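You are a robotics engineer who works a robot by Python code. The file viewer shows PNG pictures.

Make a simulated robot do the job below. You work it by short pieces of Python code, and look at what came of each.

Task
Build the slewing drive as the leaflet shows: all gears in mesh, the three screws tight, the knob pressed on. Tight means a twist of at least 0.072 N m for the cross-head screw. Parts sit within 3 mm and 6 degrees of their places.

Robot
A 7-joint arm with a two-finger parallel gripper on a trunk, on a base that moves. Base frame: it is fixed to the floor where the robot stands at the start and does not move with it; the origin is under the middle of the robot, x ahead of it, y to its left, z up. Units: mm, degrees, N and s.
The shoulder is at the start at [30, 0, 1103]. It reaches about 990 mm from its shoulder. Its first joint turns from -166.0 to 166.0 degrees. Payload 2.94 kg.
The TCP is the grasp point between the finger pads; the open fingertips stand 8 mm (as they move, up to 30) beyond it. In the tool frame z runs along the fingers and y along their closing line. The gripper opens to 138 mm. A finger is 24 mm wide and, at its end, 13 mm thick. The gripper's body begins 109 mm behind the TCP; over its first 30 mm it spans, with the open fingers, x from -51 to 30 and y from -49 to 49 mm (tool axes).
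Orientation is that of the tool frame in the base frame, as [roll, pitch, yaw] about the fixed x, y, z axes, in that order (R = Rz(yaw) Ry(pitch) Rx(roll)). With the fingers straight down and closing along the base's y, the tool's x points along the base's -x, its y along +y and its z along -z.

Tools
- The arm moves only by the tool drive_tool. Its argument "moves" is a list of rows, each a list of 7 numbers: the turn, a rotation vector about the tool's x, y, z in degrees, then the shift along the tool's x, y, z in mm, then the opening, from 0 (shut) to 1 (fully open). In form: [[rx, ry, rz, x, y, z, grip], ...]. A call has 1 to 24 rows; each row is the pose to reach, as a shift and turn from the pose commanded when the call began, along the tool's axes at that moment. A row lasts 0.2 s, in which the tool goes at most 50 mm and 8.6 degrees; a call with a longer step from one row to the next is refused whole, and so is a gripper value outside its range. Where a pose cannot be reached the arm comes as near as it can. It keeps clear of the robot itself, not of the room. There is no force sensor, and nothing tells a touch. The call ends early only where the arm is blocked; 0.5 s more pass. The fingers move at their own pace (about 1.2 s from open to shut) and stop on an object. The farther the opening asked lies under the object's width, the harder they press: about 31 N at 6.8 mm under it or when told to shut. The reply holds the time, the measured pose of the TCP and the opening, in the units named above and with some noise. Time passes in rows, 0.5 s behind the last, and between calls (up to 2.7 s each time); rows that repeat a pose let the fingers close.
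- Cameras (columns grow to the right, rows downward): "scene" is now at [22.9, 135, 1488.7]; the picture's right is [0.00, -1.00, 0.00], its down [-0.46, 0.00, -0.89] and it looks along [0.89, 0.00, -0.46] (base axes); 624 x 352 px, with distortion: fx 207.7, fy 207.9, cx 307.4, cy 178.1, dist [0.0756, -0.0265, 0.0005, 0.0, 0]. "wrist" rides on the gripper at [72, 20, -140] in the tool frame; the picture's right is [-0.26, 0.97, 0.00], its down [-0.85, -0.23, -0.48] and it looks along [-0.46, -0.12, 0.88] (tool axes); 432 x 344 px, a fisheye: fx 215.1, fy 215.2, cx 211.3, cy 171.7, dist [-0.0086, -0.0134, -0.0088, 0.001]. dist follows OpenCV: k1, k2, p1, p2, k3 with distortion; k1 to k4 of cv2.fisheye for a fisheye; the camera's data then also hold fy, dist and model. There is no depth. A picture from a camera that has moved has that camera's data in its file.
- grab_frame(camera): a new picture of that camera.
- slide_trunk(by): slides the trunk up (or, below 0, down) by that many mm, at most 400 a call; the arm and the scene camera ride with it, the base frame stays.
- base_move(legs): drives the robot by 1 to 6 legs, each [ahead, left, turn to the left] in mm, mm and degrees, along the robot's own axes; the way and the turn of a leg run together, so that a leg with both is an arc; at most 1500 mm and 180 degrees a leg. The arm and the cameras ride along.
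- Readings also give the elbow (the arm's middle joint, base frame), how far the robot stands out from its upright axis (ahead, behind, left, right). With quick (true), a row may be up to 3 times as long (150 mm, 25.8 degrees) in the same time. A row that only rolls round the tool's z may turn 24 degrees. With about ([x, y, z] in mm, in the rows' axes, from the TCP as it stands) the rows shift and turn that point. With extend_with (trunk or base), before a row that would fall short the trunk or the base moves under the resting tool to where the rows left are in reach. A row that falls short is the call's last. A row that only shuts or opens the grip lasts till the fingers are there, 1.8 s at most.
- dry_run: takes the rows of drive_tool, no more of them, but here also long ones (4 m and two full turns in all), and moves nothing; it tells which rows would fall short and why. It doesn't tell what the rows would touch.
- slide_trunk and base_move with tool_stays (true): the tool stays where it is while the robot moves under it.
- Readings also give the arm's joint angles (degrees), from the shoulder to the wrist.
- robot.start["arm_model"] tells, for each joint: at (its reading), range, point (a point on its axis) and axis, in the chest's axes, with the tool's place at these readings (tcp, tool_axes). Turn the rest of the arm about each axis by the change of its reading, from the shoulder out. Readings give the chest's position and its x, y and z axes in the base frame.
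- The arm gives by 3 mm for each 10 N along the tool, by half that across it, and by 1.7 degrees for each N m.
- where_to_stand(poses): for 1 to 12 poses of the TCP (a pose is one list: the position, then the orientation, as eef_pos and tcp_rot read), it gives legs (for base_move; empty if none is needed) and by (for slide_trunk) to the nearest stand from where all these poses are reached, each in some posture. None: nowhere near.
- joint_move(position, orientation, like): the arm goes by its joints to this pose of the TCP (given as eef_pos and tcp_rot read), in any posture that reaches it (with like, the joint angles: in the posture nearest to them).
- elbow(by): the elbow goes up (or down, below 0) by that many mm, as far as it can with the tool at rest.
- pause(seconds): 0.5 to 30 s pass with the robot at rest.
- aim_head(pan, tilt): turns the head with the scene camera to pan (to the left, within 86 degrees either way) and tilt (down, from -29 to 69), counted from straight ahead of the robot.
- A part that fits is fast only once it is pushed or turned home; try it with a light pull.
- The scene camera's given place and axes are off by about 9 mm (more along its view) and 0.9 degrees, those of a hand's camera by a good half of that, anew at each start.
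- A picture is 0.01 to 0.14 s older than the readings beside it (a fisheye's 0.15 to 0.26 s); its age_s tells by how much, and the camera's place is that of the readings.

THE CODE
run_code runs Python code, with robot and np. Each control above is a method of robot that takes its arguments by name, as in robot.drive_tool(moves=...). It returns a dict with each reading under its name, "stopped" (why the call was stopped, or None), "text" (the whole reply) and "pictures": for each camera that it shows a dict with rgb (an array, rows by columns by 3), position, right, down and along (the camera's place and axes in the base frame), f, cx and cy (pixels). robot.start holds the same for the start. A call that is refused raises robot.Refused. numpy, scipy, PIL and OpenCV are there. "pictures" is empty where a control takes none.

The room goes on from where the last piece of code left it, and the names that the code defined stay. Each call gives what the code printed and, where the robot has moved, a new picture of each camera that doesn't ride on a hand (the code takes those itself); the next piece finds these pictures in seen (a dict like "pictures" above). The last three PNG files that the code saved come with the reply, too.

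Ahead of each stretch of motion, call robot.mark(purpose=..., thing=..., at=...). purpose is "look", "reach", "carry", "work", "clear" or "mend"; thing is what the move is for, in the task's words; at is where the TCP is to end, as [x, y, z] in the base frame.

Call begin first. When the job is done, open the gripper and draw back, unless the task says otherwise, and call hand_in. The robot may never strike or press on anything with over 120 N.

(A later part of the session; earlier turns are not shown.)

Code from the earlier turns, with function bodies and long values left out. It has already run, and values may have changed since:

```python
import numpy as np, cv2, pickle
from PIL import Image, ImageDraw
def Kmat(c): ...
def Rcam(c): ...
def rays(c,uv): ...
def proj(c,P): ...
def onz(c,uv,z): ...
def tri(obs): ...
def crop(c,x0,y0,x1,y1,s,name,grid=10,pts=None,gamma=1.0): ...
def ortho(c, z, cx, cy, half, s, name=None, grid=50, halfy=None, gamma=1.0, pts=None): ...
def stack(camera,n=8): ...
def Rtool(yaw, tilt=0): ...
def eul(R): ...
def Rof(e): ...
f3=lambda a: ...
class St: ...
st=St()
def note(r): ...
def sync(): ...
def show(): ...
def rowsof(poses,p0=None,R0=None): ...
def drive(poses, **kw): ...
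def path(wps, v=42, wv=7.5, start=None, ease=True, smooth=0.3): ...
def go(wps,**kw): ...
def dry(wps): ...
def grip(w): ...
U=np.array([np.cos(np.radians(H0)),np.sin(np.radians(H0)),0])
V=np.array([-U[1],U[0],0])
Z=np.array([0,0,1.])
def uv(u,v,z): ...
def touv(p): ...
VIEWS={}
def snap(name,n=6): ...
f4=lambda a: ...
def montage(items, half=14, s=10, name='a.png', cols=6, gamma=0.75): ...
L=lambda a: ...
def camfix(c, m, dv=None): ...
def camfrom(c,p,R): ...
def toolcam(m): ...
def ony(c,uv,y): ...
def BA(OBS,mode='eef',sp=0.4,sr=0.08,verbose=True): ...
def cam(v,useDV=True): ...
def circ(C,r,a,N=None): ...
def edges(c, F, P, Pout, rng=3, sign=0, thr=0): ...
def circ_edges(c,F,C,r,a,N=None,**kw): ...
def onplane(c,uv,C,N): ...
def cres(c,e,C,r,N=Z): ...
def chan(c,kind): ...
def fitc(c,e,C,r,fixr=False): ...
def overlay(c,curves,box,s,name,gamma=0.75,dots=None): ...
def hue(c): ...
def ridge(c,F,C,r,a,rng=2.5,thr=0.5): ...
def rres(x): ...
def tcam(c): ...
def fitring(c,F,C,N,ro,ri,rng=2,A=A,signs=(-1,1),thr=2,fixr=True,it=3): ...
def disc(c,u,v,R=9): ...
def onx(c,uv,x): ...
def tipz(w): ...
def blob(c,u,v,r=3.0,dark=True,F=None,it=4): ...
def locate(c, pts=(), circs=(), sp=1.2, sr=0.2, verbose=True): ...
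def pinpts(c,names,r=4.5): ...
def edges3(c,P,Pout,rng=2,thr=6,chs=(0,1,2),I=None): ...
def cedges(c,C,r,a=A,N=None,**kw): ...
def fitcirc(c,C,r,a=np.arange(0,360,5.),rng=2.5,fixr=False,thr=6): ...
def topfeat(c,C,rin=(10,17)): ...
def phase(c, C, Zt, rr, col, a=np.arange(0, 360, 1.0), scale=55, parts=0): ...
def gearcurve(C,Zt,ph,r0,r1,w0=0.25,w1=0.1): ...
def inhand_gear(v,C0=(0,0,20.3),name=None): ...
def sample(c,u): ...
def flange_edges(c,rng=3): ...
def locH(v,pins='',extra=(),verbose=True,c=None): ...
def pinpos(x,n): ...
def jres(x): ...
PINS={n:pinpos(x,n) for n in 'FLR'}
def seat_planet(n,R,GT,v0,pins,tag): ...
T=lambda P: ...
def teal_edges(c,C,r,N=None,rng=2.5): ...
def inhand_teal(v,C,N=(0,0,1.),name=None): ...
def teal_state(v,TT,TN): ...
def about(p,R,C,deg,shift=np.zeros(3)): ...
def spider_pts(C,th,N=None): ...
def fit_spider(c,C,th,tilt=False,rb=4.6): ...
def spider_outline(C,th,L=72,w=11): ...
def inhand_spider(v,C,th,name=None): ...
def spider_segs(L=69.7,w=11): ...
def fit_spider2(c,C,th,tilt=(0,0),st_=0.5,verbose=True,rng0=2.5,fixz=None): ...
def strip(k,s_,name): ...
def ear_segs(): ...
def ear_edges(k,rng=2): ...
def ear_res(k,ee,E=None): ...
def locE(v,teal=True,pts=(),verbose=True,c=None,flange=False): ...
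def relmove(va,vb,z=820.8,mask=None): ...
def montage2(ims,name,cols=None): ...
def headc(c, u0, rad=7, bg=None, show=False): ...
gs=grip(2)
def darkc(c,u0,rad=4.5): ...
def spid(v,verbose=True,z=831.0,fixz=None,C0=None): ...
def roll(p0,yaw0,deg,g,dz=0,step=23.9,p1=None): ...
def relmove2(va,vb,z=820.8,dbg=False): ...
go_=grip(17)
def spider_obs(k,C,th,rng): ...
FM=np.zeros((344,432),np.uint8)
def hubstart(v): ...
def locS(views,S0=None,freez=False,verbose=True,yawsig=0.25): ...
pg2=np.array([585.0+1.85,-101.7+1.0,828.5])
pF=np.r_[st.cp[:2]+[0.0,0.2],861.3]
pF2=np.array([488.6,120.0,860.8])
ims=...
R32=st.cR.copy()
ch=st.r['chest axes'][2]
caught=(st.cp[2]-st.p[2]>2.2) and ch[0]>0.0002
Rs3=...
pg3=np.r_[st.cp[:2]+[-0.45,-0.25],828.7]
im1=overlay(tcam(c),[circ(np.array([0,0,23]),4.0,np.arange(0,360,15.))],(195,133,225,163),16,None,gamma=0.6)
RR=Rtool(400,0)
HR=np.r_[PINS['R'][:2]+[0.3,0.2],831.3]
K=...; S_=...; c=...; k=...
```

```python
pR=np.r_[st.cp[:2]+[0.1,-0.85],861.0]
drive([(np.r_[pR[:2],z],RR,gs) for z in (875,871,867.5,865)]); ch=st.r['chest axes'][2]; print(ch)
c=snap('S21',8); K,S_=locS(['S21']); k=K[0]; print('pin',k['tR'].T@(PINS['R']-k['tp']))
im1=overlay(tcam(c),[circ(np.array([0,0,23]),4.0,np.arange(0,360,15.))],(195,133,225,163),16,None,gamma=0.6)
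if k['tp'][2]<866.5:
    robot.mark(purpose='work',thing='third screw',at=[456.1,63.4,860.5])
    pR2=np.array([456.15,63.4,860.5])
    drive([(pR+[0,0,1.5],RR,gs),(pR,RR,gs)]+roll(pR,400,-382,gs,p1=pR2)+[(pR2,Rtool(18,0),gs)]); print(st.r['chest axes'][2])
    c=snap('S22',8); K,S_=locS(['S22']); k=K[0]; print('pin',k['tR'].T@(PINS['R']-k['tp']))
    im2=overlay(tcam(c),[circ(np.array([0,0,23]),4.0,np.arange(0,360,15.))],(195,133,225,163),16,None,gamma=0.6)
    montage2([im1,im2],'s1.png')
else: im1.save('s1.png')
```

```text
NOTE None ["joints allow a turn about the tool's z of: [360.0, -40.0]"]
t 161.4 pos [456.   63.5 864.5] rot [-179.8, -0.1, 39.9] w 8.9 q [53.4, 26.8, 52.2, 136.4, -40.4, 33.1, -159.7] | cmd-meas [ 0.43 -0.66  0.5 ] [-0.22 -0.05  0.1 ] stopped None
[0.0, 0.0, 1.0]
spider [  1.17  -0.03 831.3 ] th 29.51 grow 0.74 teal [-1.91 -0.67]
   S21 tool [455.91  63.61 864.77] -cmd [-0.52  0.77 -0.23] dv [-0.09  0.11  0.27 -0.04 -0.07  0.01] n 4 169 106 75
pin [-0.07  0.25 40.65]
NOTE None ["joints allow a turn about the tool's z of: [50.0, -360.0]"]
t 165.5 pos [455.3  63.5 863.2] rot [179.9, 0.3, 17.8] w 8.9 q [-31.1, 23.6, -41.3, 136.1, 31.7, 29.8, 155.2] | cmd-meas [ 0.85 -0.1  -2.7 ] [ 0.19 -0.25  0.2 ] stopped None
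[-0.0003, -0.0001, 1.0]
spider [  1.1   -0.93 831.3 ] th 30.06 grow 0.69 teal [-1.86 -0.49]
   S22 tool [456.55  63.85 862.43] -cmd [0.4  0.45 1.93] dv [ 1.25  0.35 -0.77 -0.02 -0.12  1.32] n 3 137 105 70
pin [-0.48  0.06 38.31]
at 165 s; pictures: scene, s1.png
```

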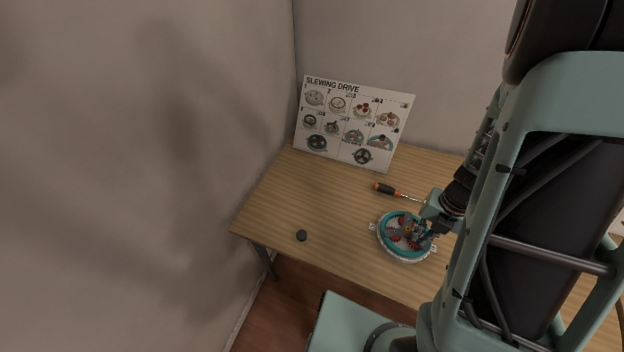

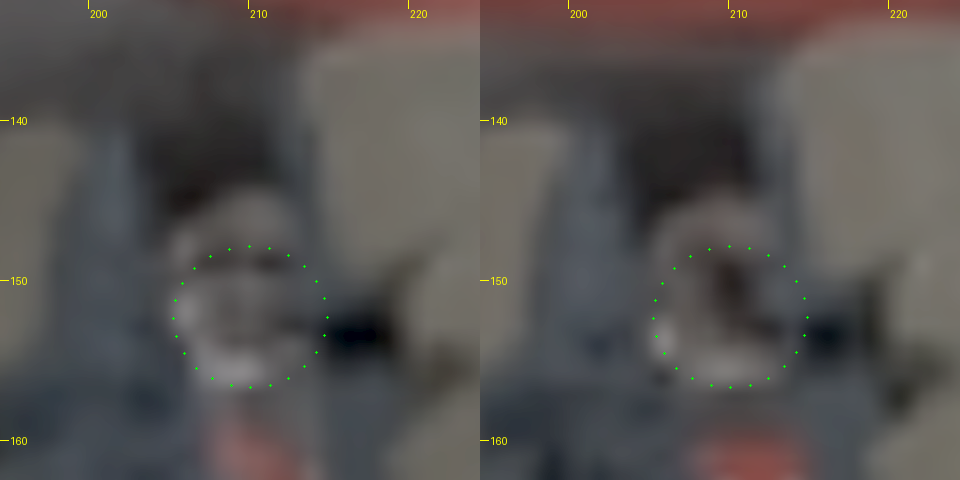

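```python
R18=st.cR.copy()
drive([(pR2+[0,0,3.5],R18,gs),(pR2+[0,0,6.5],R18,gs)]); ch=st.r['chest axes'][2]; print(ch)
c=snap('S23',8); K,S_=locS(['S23']); k=K[0]; print('pin',k['tR'].T@(PINS['R']-k['tp']))
def headtri(name,views):
    out=[]
    for v,k in views:
        u,r=headc(k,proj(k,np.r_[PINS[name][:2],838.5])[0]); 
        zs=np.arange(830,843,0.05); P=np.c_[np.tile(PINS[name][:2],(len(zs),1)),zs]; e=np.linalg.norm(proj(k,P)-u,axis=1)
        out.append((v,u.round(1).tolist(),round(r,1),round(zs[e.argmin()],1),round(e.min(),2)))
    return out
KV={v:locS([v],verbose=False)[0][0] for v in ('S15','S16','S20','S21','S23')}
for n in 'LF': print(n,headtri(n,[(v,KV[v]) for v in KV if not(n=='F' and v in('S15','S16'))]))
ims=[]
for v in ('S15','S20','S23'):
    kk=KV[v]; u=proj(kk,np.r_[PINS['L'][:2],836])[0]; x0,y0=int(u[0])-10,int(u[1])-10
    ims.append(overlay(kk,[circ(np.r_[PINS['L'][:2],838],4,np.arange(0,360,20.)),circ(np.r_[PINS['L'][:2],831.3],2.65,np.arange(0,360,20.))],(x0,y0,x0+20,y0+20),18,None,gamma=0.6))
montage2(ims,'s1.png')
```

```text
NOTE None ["joints allow a turn about the tool's z of: [50.0, -360.0]"]
t 166.0 pos [455.4  63.5 863.3] rot [179.8, 0.4, 17.8] w 8.9 q [-31.5, 23.4, -41.7, 136.1, 31.3, 30.0, 155.7] | cmd-meas [ 0.75 -0.1   3.7 ] [ 0.31 -0.32  0.2 ] stopped None
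[0.0008, 0.0004, 1.0]
spider [  1.06  -1.   831.3 ] th 30.16 grow 0.72 teal [-1.87 -0.5 ]
   S23 tool [456.6   63.8  862.31] -cmd [ 0.45  0.4  -4.69] dv [ 1.2   0.3  -0.99 -0.03 -0.07  0.1 ] n 3 136 105 72
pin [-0.41 -0.05 38.19]
L [('S15', [278.3, 127.8], np.float64(4.1), np.float64(836.1), np.float64(0.24)), ('S16', [283.6, 133.0], np.float64(4.4), np.float64(836.5), np.float64(0.02)), ('S20', [143.7, 151.7], np.float64(4.2), np.float64(836.6), np.float64(0.06)), ('S21', [138.6, 157.7], np.float64(4.6), np.float64(836.8), np.float64(0.21)), ('S23', [149.1, 182.4], np.float64(4.1), np.float64(836.4), np.float64(0.43))]
F [('S20', [166.3, 87.6], np.float64(4.5), np.float64(838.2), np.float64(0.15)), ('S21', [161.6, 89.4], np.float64(4.7), np.float64(838.8), np.float64(0.05)), ('S23', [141.9, 113.7], np.float64(4.7), np.float64(837.7), np.float64(0.19))]
at 166 s; pictures: scene, s1.png
```

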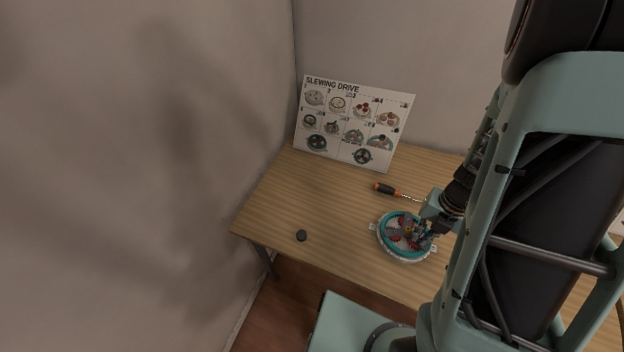

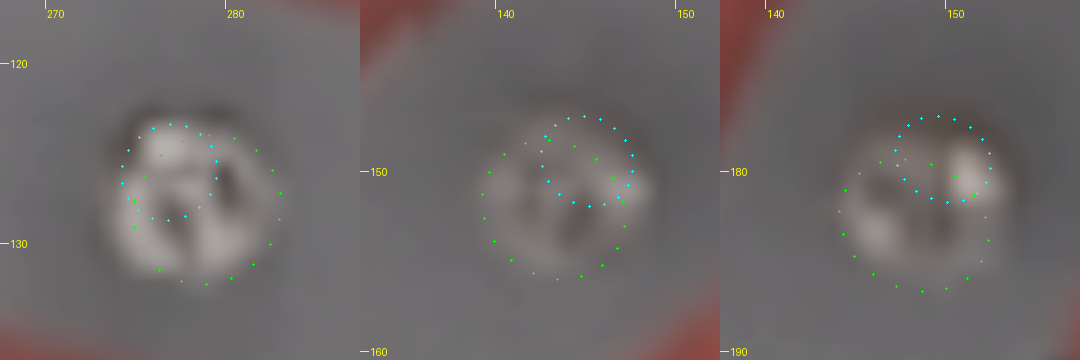

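```python
def roll2(p0,yaw0,deg,g,p1=None,last=4.0):
    p1=p0 if p1 is None else p1
    n=int(np.ceil((abs(deg)-last)/23.9)); a=np.r_[np.linspace(0,abs(deg)-last,n+1)[1:],abs(deg)]/abs(deg)
    return [(p0+(p1-p0)*t,Rtool(yaw0+deg*t,0),g) for t in a]
import io,contextlib
def qdrive(ps,**kw):
    b=io.StringIO()
    try:
        with contextlib.redirect_stdout(b): r=drive(ps,**kw)
    except Exception as e:
        print(b.getvalue()); raise
    return r
go15=grip(15.5)
NS=[23]
def cycle(xy,yaw_now,yaw_hi,z=860.6,dz=-0.8,g=None,deg=360,zup=1.2):
    g=gs if g is None else g
    p=np.r_[xy,z]; up=p+[0,0,zup]
    qdrive([(up,st.cR,go15)]+roll2(up,yaw_now,yaw_hi-yaw_now,go15,last=8)[:-1]+[(p,Rtool(yaw_hi,0),go15),(p,Rtool(yaw_hi,0),g)])
    NS[0]+=1; a='S%d'%NS[0]; snap(a,8); wa=st.w; cha=st.r['chest axes'][2]
    qdrive(roll2(p,yaw_hi,-deg,g,p1=p+[0,0,dz]))
    NS[0]+=1; b='S%d'%NS[0]; snap(b,8)
    ka=locS([a],verbose=False)[0][0]; kb=locS([b],verbose=False)[0][0]
    print(a,b,'w',wa,st.w,'chest',cha[:2],st.r['chest axes'][2][:2],'tool',ka['tp'],kb['tp'],'rel',relmove2(a,b) if deg==360 else '','t',st.r['t'])
    return [overlay(tcam(VIEWS[v]),[circ(np.array([0,0,23]),4.0,np.arange(0,360,15.))],(198,138,222,162),12,None,gamma=0.55) for v in(a,b)]
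robot.mark(purpose='work',thing='third screw',at=[456.1,63.4,860])
xyR=np.array([455.9,63.3])
ims=cycle(xyR,18,400)
ims+=cycle(xyR,40,400)
montage2(ims,'s1.png')
```

```text
S24 S25 w 9.3 8.8 chest [0.0001, -0.0001] [0.0001, -0.0002] tool [455.51  63.57 860.42] [455.95  63.41 859.56] rel [ 0.05  0.16 -0.4  -0.16] t 174.4
S26 S27 w 8.8 8.8 chest [0.0, 0.0] [0.0001, 0.0001] tool [456.02  63.93 860.65] [456.18  63.77 860.01] rel [ 0.11  0.01 -0.52  0.18] t 182.6
at 183 s; pictures: scene, s1.png
```

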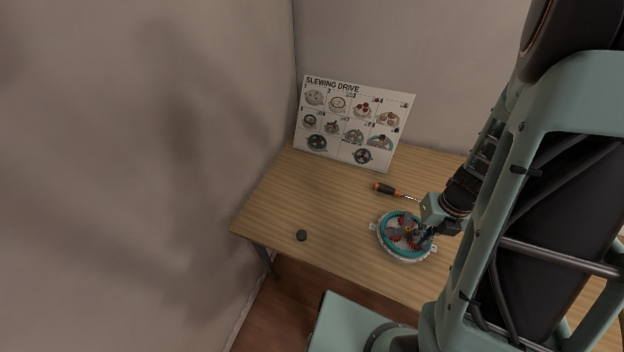

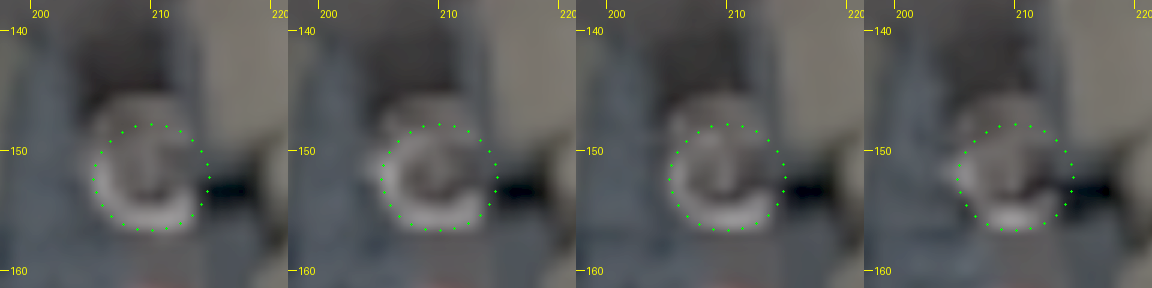

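```python
ims=cycle(xyR,40,400,z=860.4,dz=-0.7)
ims+=cycle(xyR,40,400,z=860.2,dz=-0.7)
montage2(ims,'s1.png')
```

```text
S28 S29 w 8.8 8.8 chest [0.0002, -0.0002] [0.0002, -0.0002] tool [456.04  63.8  860.27] [456.15  63.72 859.68] rel [-0.11  0.18 -0.21  1.33] t 190.7
S30 S31 w 8.8 8.8 chest [-0.0001, -0.0001] [-0.0002, -0.0002] tool [455.63  63.32 860.2 ] [455.75  63.3  859.69] rel [ 0.14  0.16 -0.41  1.91] t 198.4
at 198 s; pictures: scene, s1.png
```

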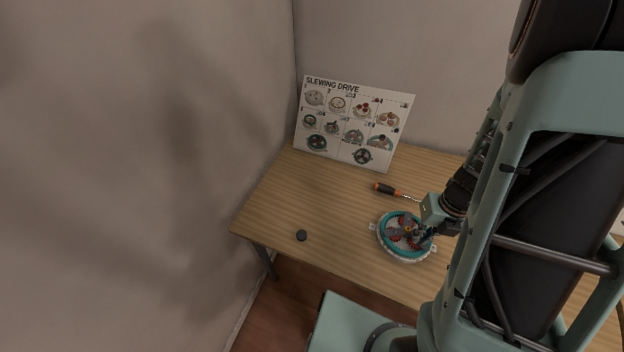

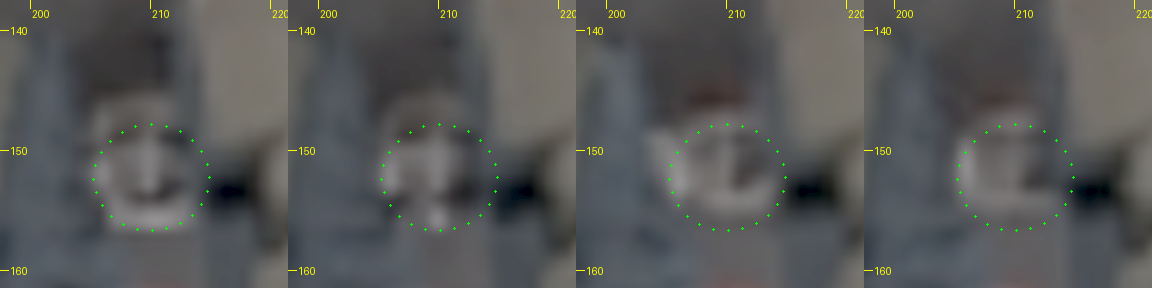

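```python
ims=[overlay(tcam(VIEWS[v]),[circ(np.array([0,0,d]),4.0,np.arange(0,360,20.)),circ(np.array([0,0,z-831.3]),4.0,np.arange(-90,91,15.))],(202,140,218,160),17,None,gamma=0.5) for v,d,z in(('S24',22.3,860.4),('S26',23,860.6),('S27',23,860),('S28',23.6,860.3),('S29',23.6,859.7),('S30',24.3,860.2),('S31',24.3,859.7),('S7',23.6,862.6))]
montage2(ims,'s1.png',4)
for v in ['S24','S25','S26','S27','S28','S29','S30','S31']:
    I=VIEWS[v]['rgb'].astype(float).mean(2); pr=I[140:162,208:212].mean(1); print(v,np.round(pr).astype(int))
```

```text
S24 [19 16 15 14 12 13 39 43 40 46 46 46 45 41 38 72 88 45 39 40 41 43]
S25 [22 18 18 17 15 14 36 41 44 57 52 46 40 34 36 72 87 42 38 40 41 43]
S26 [19 15 15 15 14 18 39 42 43 56 50 46 43 38 32 67 85 39 36 39 40 42]
S27 [20 16 17 17 16 19 38 41 40 45 48 46 43 39 31 66 86 45 40 40 40 41]
S28 [19 14 15 15 16 23 41 44 38 35 55 58 53 46 32 64 83 43 40 41 42 43]
S29 [22 19 20 20 20 24 35 35 31 35 57 60 53 44 34 46 55 42 38 39 40 41]
S30 [24 23 22 21 21 19 18 38 53 42 44 48 51 54 67 54 39 42 43 43 44 44]
S31 [27 25 24 24 24 25 24 41 52 38 45 48 49 48 62 51 40 43 43 44 43 44]
at 198 s; pictures: s1.png
```

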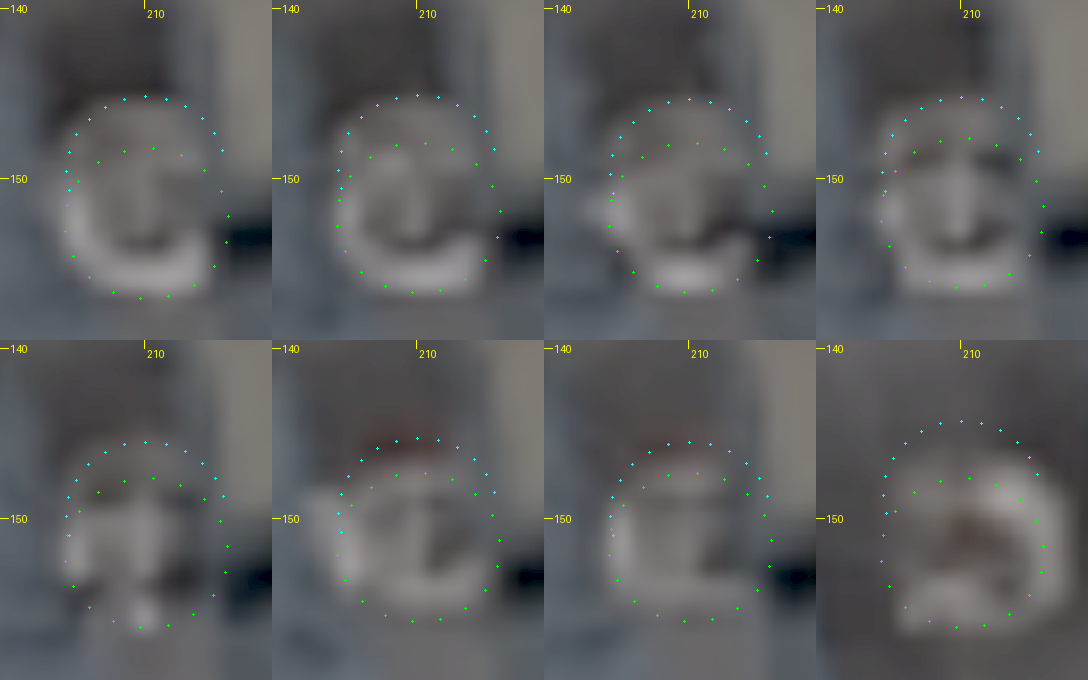

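```python
ims=cycle(xyR,40,400,z=860.2,dz=-0.5)
ims+=cycle(xyR,40,400,z=860.2,dz=-0.5)
montage2(ims,'s1.png')
for v in ['S32','S33','S34','S35']:
    I=VIEWS[v]['rgb'].astype(float).mean(2); pr=I[140:162,208:212].mean(1); print(v,np.round(pr).astype(int))
```

```text
S32 S33 w 8.8 8.8 chest [0.0, 0.0] [0.0002, -0.0001] tool [455.83  63.65 860.6 ] [455.97  63.61 859.84] rel [-0.03  0.13 -0.51  1.14] t 206.3
S34 S35 w 8.8 8.8 chest [0.0001, -0.0002] [0.0002, -0.0001] tool [455.77  63.62 860.42] [456.01  63.64 859.95] rel [ 0.31  0.44 -0.14  0.87] t 214.3
S32 [25 24 24 24 22 17 15 36 52 38 32 37 46 58 80 61 39 42 44 44 44 45]
S33 [28 25 25 25 24 22 20 35 51 54 75 78 62 30 36 37 38 42 44 44 44 45]
S34 [20 19 20 20 18 20 24 42 55 47 46 42 37 35 53 48 39 42 43 43 42 42]
S35 [27 24 23 23 23 22 20 34 49 55 68 70 57 29 34 36 38 42 44 44 44 46]
at 214 s; pictures: scene, s1.png
```

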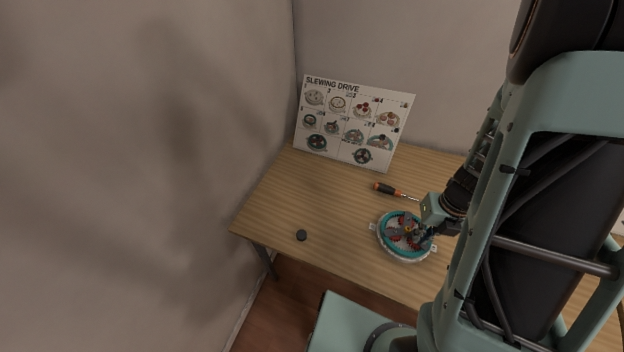

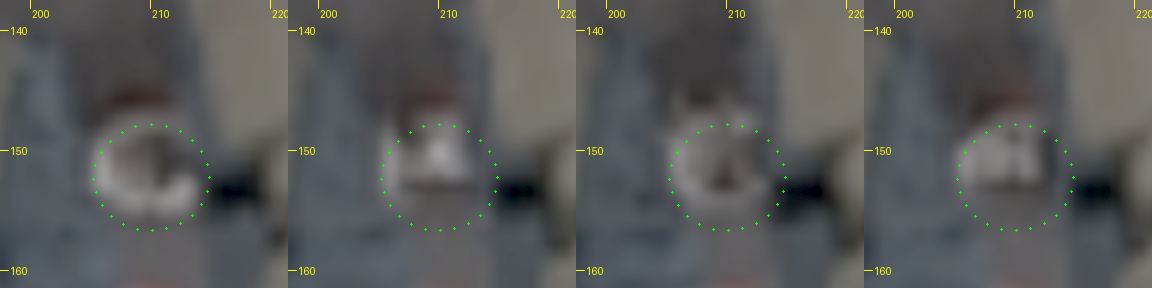

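```python
xyF=np.array([488.4,119.8]); xyL=np.array([423.4,119.6])
p=st.cp.copy(); R0=st.cR.copy()
qdrive([(p+[0,0,1.5],R0,go15)])
robot.mark(purpose='reach',thing='second screw',at=[488.4,119.8,861])
ps=[(p+[0,0,8],R0,go15),(p+[2,1,17],Rtool(50,0),go15),(np.r_[xyR+[14,10],880],Rtool(74,0),go15),(np.r_[xyR+[26,28],880],Rtool(98,0),go15),(np.r_[xyF+[-1,-10],880],Rtool(122,0),go15),(np.r_[xyF,877],Rtool(144,0),go15),(np.r_[xyF,874],Rtool(150,0),go15),(np.r_[xyF,873],Rtool(150,0),go15)]
drive(ps,quick=True)
c=snap('S36',8); K,S_=locS(['S36']); k=K[0]; KV['S36']=k
for n in 'LR': print(n,headtri(n,[('S36',k)]))
ims=[]
for n in 'LR':
    u=proj(k,np.r_[PINS[n][:2],835])[0]; x0,y0=int(u[0])-10,int(u[1])-10
    ims.append(overlay(k,[circ(np.r_[PINS[n][:2],835],4,np.arange(0,360,20.))],(x0,y0,x0+20,y0+20),22,None,gamma=0.6))
montage2(ims,'s1.png')
crop(k,90,20,320,230,4.5,'s0.png',grid=20,gamma=0.7)
```

```text
NOTE None ["joints allow a turn about the tool's z of: [170.0, -290.0]"]
t 217.1 pos [487.6 120.9 872.8] rot [-179.8, 0.1, 150.1] w 15.7 q [-13.3, 22.7, -15.4, 126.1, 10.6, 32.5, 49.1] | cmd-meas [ 0.8 -1.1  0.2] [ 0.22 -0.01 -0.1 ] stopped None
spider [ -0.28   0.32 831.3 ] th 30.11 grow -0.01 teal [-0.98 -1.58]
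   S36 tool [486.29 120.38 872.39] -cmd [-2.11  0.58 -0.61] dv [-1.31 -0.52 -0.41  0.03  0.05  0.03] n 3 174 100 74
L [('S36', [156.0, 99.1], np.float64(4.6), np.float64(836.6), np.float64(0.19))]
R [('S36', [145.8, 165.0], np.float64(3.8), np.float64(834.5), np.float64(0.43))]
at 217 s; pictures: scene, s1.png, s0.png
```

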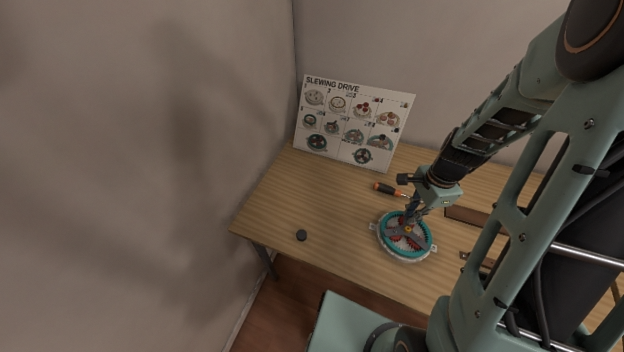

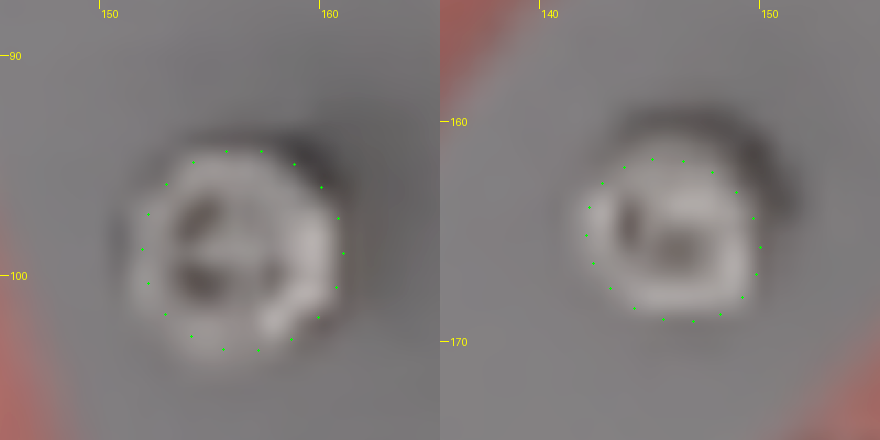

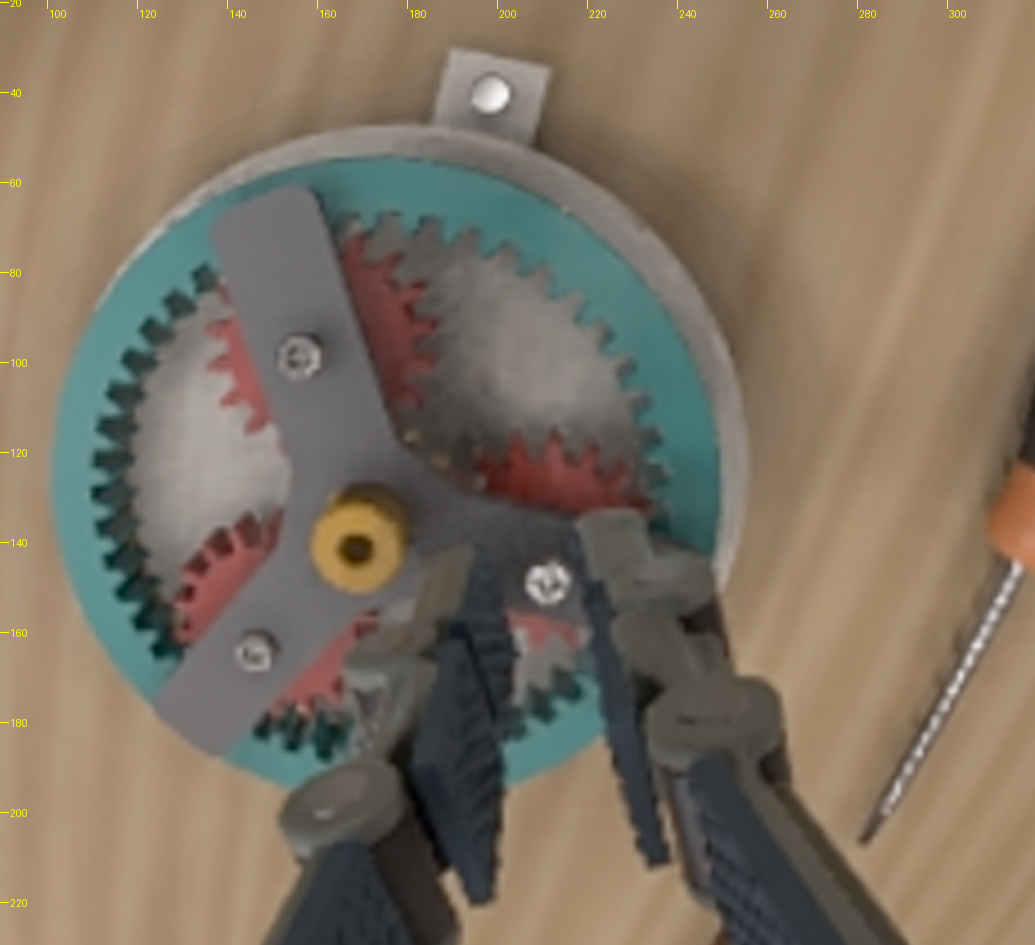

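```python
def cycle2(xy,yaw_now,yaw_hi,deg,z,dz=-0.8,g=None,zup=1.2,z0=None):
    g=gs if g is None else g
    p=np.r_[xy,z]; up=p+[0,0,zup]
    if z0 is None: ps=[(up,st.cR,go15)]+roll2(up,yaw_now,yaw_hi-yaw_now,go15,last=8)[:-1]
    else:
        ps=roll2(np.r_[xy,z0],yaw_now,yaw_hi-yaw_now,go15,p1=up,last=8)[:-1]
    qdrive(ps+[(p,Rtool(yaw_hi,0),go15),(p,Rtool(yaw_hi,0),g)],**({'quick':True} if z0 is not None else {}))
    NS[0]+=1; a='S%d'%NS[0]; snap(a,8); wa=st.w; cha=st.r['chest axes'][2]
    qdrive(roll2(p,yaw_hi,-deg,g,p1=p+[0,0,dz]))
    NS[0]+=1; b='S%d'%NS[0]; snap(b,8)
    ka=locS([a],verbose=False)[0][0]; kb=locS([b],verbose=False,yawsig=1.5)[0][0]
    print(a,b,'w',wa,st.w,'chest',cha[:2],st.r['chest axes'][2][:2],'tool',ka['tp'],kb['tp'],'q',st.q,'t',st.r['t'])
    return [overlay(tcam(VIEWS[v]),[circ(np.array([0,0,23]),4.0,np.arange(0,360,15.))],(198,138,222,162),12,None,gamma=0.55) for v in(a,b)]
NS[0]=36
robot.mark(purpose='work',thing='second screw',at=[488.4,119.8,860])
xyF=np.array([488.5,119.8])
ims=cycle2(xyF,150,430,425,860.9,z0=873)
ims+=cycle2(xyF,5,430,425,860.6)
montage2(ims,'s1.png')
```

```text
S37 S38 w 8.9 8.9 chest [0.0001, -0.0001] [0.0, -0.0002] tool [488.47 119.68 860.96] [488.34 119.82 859.31] q [-37.0, 31.0, -43.5, 126.4, 37.0, 36.1, 171.0] t 224.5
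S39 S40 w 8.9 8.9 chest [0.0002, -0.0001] [0.0001, -0.0001] tool [488.63 120.03 860.24] [488.58 119.86 859.23] q [-36.6, 30.8, -43.0, 126.5, 37.0, 35.7, 170.5] t 233.6
at 234 s; pictures: scene, s1.png
```

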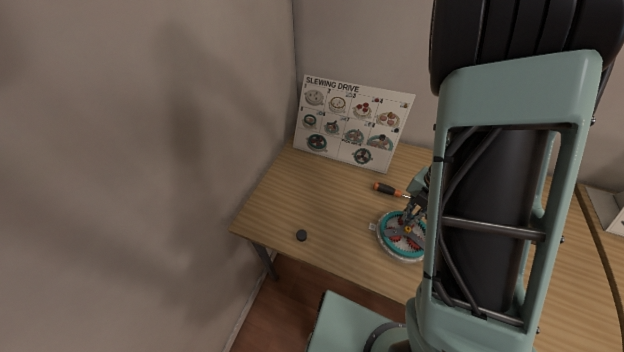

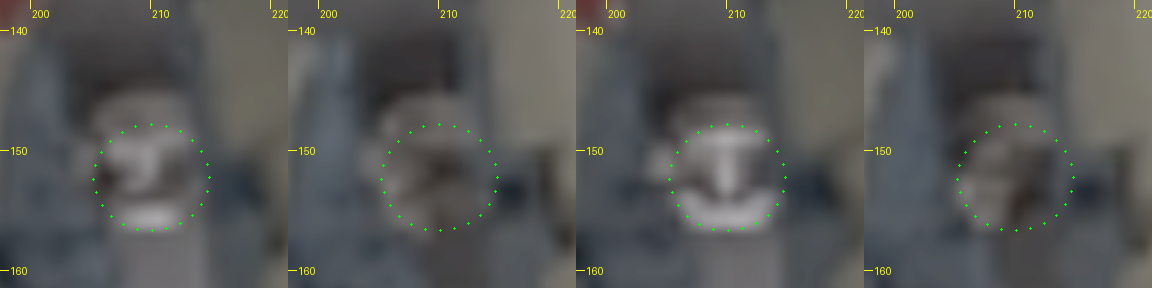

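```python
ims=cycle2(xyF,5,430,425,860.5,dz=-0.7)
ims+=cycle2(xyF,5,430,425,860.4,dz=-0.6)
montage2(ims,'s1.png')
```

```text
S41 S42 w 8.9 8.9 chest [0.0003, -0.0001] [0.0002, 0.0001] tool [488.69 120.6  860.55] [489.21 120.14 859.37] q [-37.0, 30.9, -43.2, 126.5, 36.5, 35.5, 171.4] t 242.9
S43 S44 w 8.9 8.9 chest [0.0002, 0.0] [-0.0001, -0.0002] tool [488.64 120.22 860.34] [488.44 119.87 859.25] q [-36.8, 30.7, -43.2, 126.6, 36.9, 35.8, 170.6] t 252.1
at 252 s; pictures: scene, s1.png
```

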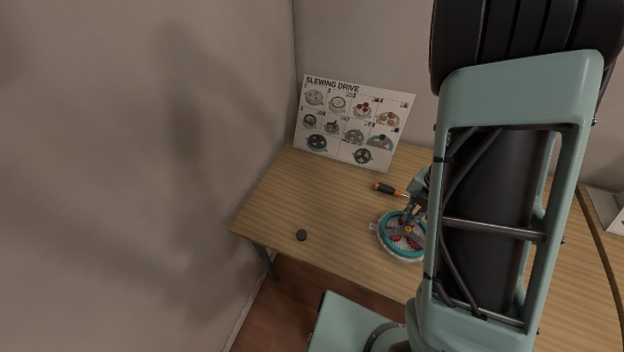

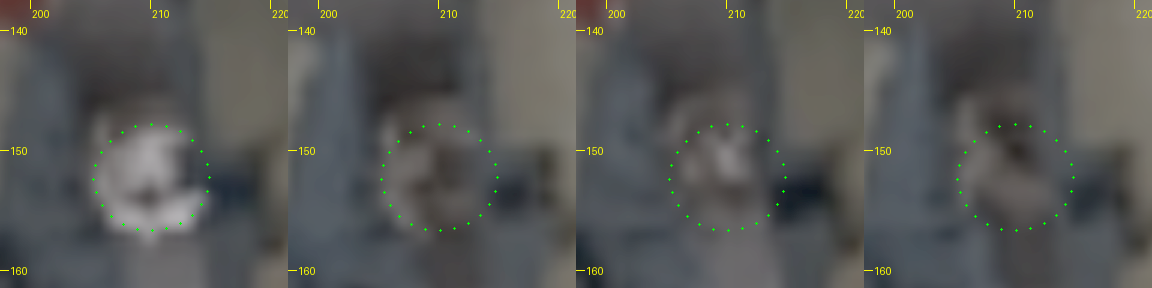

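```python
p=st.cp.copy(); R0=st.cR.copy()
qdrive([(p+[0,0,1.5],R0,go15)])
robot.mark(purpose='reach',thing='first screw',at=[423.5,119.7,861])
xyL=np.array([423.45,119.7])
# round the hub on its left side
ps=path([(p+[0,0,12],Rtool(15,0),go15),(np.r_[xyF+[-8,6],880],Rtool(70,0),go15),(np.r_[456,132,881],Rtool(150,0),go15),(np.r_[xyL+[6,4],880],Rtool(235,0),go15),(np.r_[xyL,873],Rtool(270,0),go15)],v=30,wv=22)
drive(ps,quick=True)
c=snap('S45',8); K,S_=locS(['S45'],yawsig=0.6); k=K[0]; KV['S45']=k
for n in 'FR': print(n,headtri(n,[('S45',k)]))
ims=[]
for n in 'FR':
    u=proj(k,np.r_[PINS[n][:2],835])[0]; x0,y0=int(u[0])-10,int(u[1])-10
    ims.append(overlay(k,[circ(np.r_[PINS[n][:2],835],4,np.arange(0,360,20.))],(x0,y0,x0+20,y0+20),22,None,gamma=0.6))
montage2(ims,'s1.png')
crop(k,90,20,320,230,4.5,'s0.png',grid=20,gamma=0.7)
```

```text
NOTE None ["joints allow a turn about the tool's z of: [290.0, -180.0]"]
t 256.2 pos [421.4 120.6 873.1] rot [-179.9, -0.1, -90.0] w 15.3 q [4.1, 16.1, 10.1, 136.7, -6.2, 27.5, -49.9] | cmd-meas [ 2.05 -0.9  -0.1 ] [ 0.1  0.1 -0. ] stopped None
spider [ -0.12  -0.15 831.3 ] th 29.92 grow 0.16 teal [-0.58 -0.34]
   S45 tool [421.93 119.02 872.79] -cmd [-1.52 -0.68 -0.21] dv [ 0.53 -1.58 -0.31 -0.   -0.03 -0.26] n 3 175 107 93
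F [('S45', [141.2, 164.7], np.float64(4.7), np.float64(836.9), np.float64(2.41))]
R [('S45', [153.6, 98.3], np.float64(4.4), np.float64(834.3), np.float64(0.07))]
at 256 s; pictures: scene, s1.png, s0.png
```

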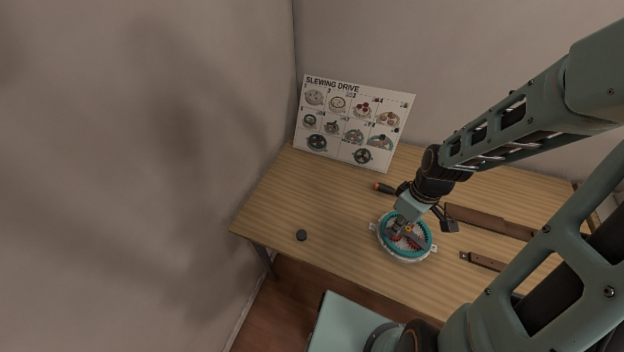

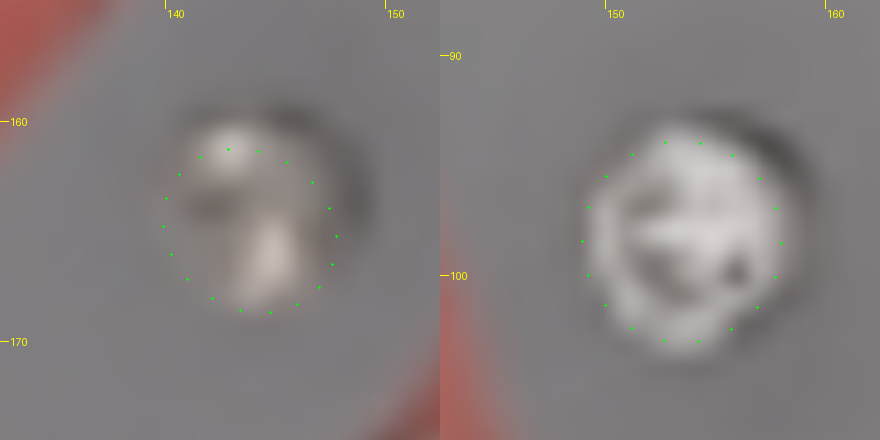

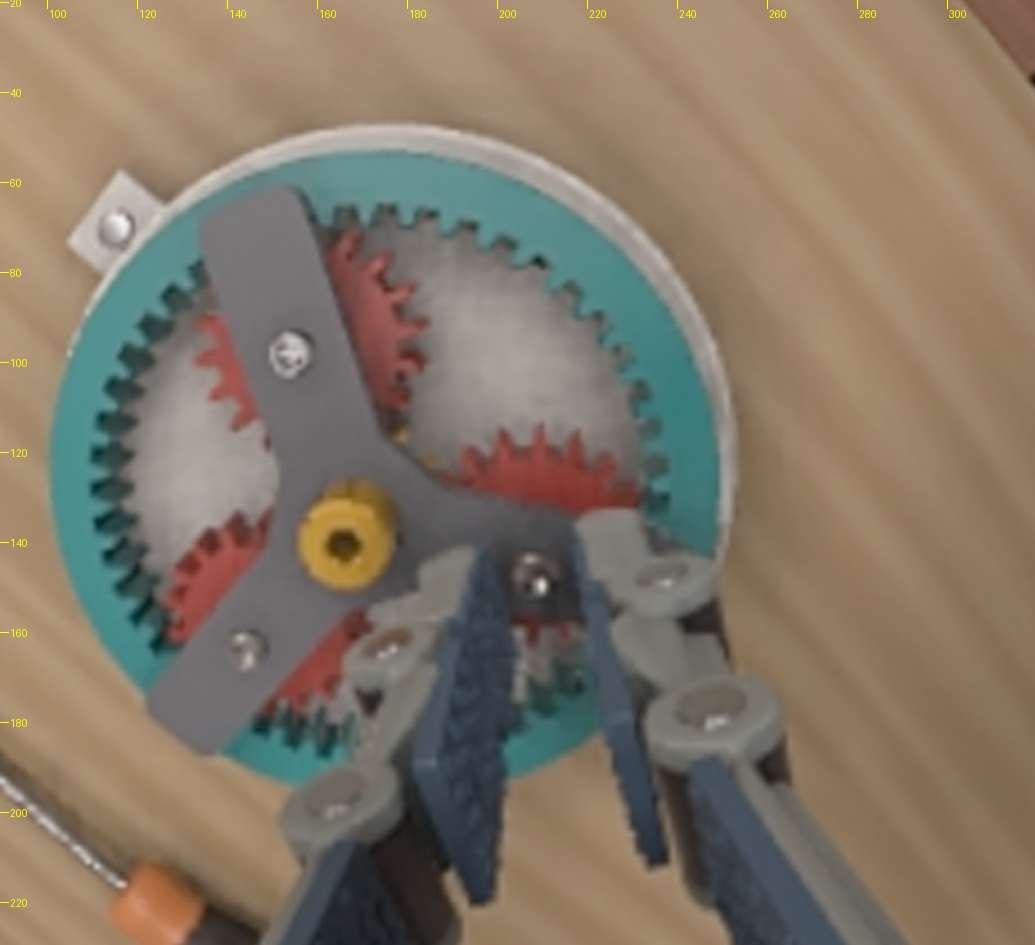

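```python
NS[0]=45
robot.mark(purpose='work',thing='first screw',at=[423.5,119.7,860])
ims=cycle2(xyL,270,435,425,860.7,z0=873)
ims+=cycle2(xyL,10,435,425,860.5,dz=-0.7)
ims+=cycle2(xyL,10,435,425,860.4,dz=-0.6)
montage2(ims,'s1.png',4)
```

```text
S46 S47 w 9.2 8.8 chest [0.0, -0.0003] [-0.0001, -0.0001] tool [423.76 120.47 860.38] [424.31 119.3  860.03] q [-45.0, 24.5, -44.4, 136.6, 35.7, 30.2, 171.0] t 262.5
S48 S49 w 8.8 8.8 chest [0.0001, -0.0001] [0.0001, 0.0] tool [423.76 120.23 859.85] [424.63 119.47 859.8 ] q [-46.3, 25.1, -45.5, 136.4, 35.8, 30.7, 171.0] t 271.6
S50 S51 w 8.8 8.8 chest [0.0002, -0.0001] [0.0001, -0.0002] tool [423.81 120.04 860.01] [423.3  119.01 859.84] q [-45.9, 24.5, -45.0, 136.9, 35.7, 30.1, 171.0] t 280.8
at 281 s; pictures: scene, s1.png
```

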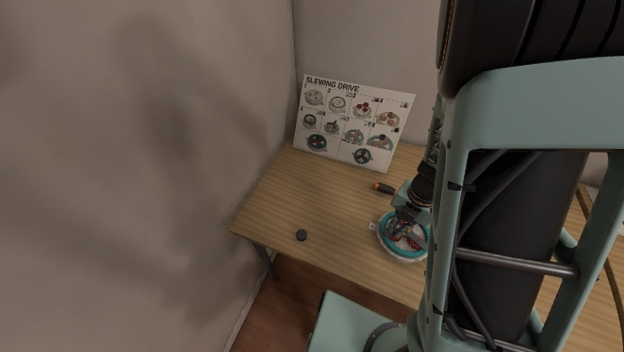

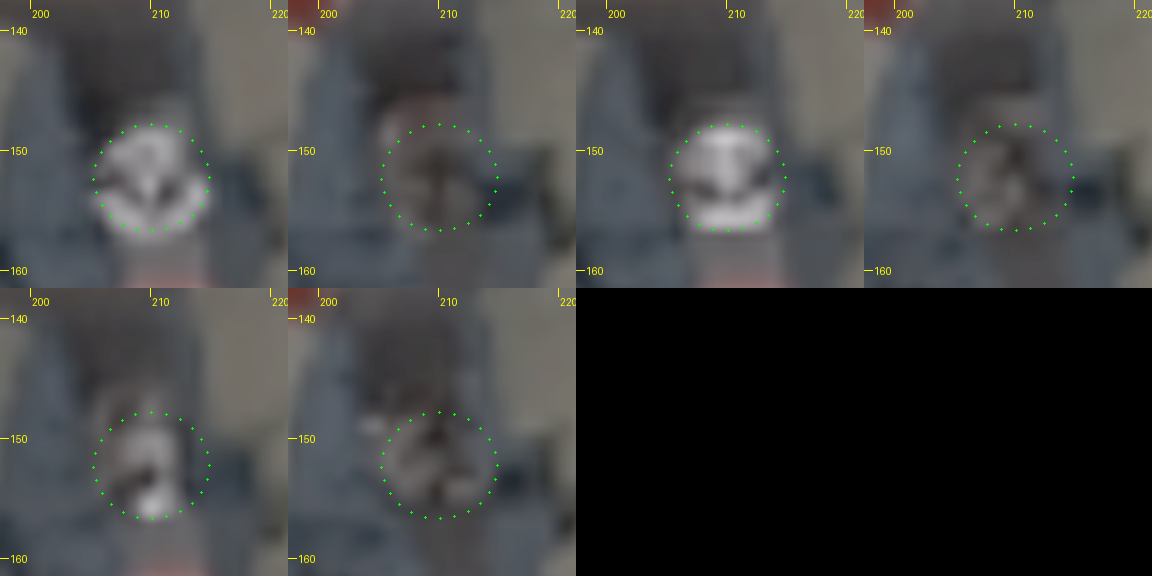

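```python
def orthoUV(c,z,u0,u1,v0,v1,s,gamma=0.7):
    # plan view: up=+U, left=+V
    H=int((u1-u0)*s); W=int((v1-v0)*s); r,q=np.mgrid[0:H,0:W]
    uu=u1-(r+.5)/s; vv=v1-(q+.5)/s
    P=uu.ravel()[:,None]*U+vv.ravel()[:,None]*V+z*Z
    p=proj(c,P).astype(np.float32)
    o=cv2.remap(c['rgb'],p[:,0].reshape(H,W),p[:,1].reshape(H,W),cv2.INTER_CUBIC); o=Image.fromarray((255*(o/255.)**gamma).astype(np.uint8)); D=ImageDraw.Draw(o)
    for v in range(int(np.ceil(v0/20)*20),v1,20): D.line([(v1-v)*s,0,(v1-v)*s,8],fill=(255,255,0)); D.text(((v1-v)*s+2,8),str(v),fill=(255,255,0))
    for u in range(int(np.ceil(u0/10)*10),u1,10): D.line([0,(u1-u)*s,8,(u1-u)*s],fill=(255,255,0)); D.text((10,(u1-u)*s-5),str(u),fill=(255,255,0))
    return o
good=[]
for v in VIEWS:
    kk=cam(v); u=proj(kk,[uv(611,-15,797),uv(611,-112,797),uv(611,-213,786)])
    ins=[(5<a<427 and 5<b<240 and np.hypot(a-211,b-171)<225 and FM[int(np.clip(b,0,343)),int(np.clip(a,0,431))]==0) for a,b in u]
    if all(ins[:2]): good.append(v); print(v,touv(kk['position']).round(0),u.round(0).tolist(),ins[2])
```

```text
W1 [ 294. -308. 1218.] [[349.0, 170.0], [318.0, 179.0], [280.0, 187.0]] True
W0 [ 106. -263. 1218.] [[391.0, 158.0], [370.0, 178.0], [343.0, 198.0]] True
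L1 [ 557.  170. 1047.] [[52.0, 44.0], [17.0, 82.0], [-2.0, 106.0]] False
B1 [ 529. -256. 1017.] [[393.0, 106.0], [343.0, 115.0], [264.0, 128.0]] True
B2 [ 544. -255.  963.] [[420.0, 104.0], [371.0, 112.0], [276.0, 128.0]] True
B3 [ 544. -254.  963.] [[420.0, 104.0], [371.0, 112.0], [276.0, 128.0]] True
B4 [ 543. -254.  992.] [[405.0, 98.0], [355.0, 106.0], [267.0, 120.0]] True
B16 [ 411.  -59. 1020.] [[360.0, 13.0], [373.0, 85.0], [369.0, 152.0]] True
G3 [ 409.  -34. 1002.] [[375.0, 116.0], [344.0, 183.0], [307.0, 233.0]] True
G4 [409. -33. 984.] [[384.0, 120.0], [350.0, 190.0], [310.0, 242.0]] False
G5 [ 408.  -34. 1013.] [[370.0, 112.0], [340.0, 177.0], [304.0, 227.0]] True
G10 [ 673. -268.  993.] [[409.0, 81.0], [364.0, 50.0], [276.0, 18.0]] True
T1 [453. 252. 996.] [[76.0, 236.0], [45.0, 239.0], [25.0, 238.0]] True
S5 [ 449. -169. 1018.] [[64.0, 164.0], [64.0, 93.0], [84.0, 13.0]] True
S6 [ 449. -169. 1003.] [[59.0, 169.0], [57.0, 96.0], [78.0, 12.0]] True
S7 [ 448. -171. 1006.] [[59.0, 169.0], [58.0, 96.0], [78.0, 13.0]] True
S8 [ 447. -171. 1006.] [[60.0, 169.0], [58.0, 96.0], [78.0, 13.0]] True
S13 [ 393. -355.  988.] [[426.0, 180.0], [397.0, 196.0], [346.0, 211.0]] True
S17 [ 555. -148. 1002.] [[73.0, 57.0], [157.0, 20.0], [261.0, 3.0]] False
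S22 [ 493. -198. 1004.] [[31.0, 74.0], [83.0, 20.0], [169.0, -31.0]] False
S23 [ 493. -198. 1004.] [[31.0, 75.0], [83.0, 20.0], [169.0, -31.0]] False
S36 [ 465.  -64. 1014.] [[346.0, 73.0], [317.0, 147.0], [282.0, 208.0]] False
S38 [ 540. -178. 1001.] [[62.0, 127.0], [110.0, 61.0], [188.0, -6.0]] False
S40 [ 539. -178. 1001.] [[62.0, 125.0], [111.0, 60.0], [190.0, -7.0]] False
S42 [ 540. -177. 1001.] [[62.0, 127.0], [110.0, 62.0], [189.0, -5.0]] False
S44 [ 540. -178. 1000.] [[62.0, 126.0], [110.0, 60.0], [190.0, -7.0]] False
at 281 s; pictures: none, as the robot has not moved
```

```python
KK={v:(locS([v],verbose=False,yawsig=1.5)[0][0] if v[0]=='S' else cam(v)) for v in ('S17','S36','S38','S7','B1','B4','G10','G3','S15')}
montage2([orthoUV(KK[v],797,580,640,-230,0,5) for v in ('S17','S38','S36','S7')],'s0.png',1)
montage2([orthoUV(KK[v],797,580,640,-230,0,5) for v in ('B1','G10','G3','S15')],'s1.png',1)
```

```text
at 281 s; pictures: s0.png, s1.png
```

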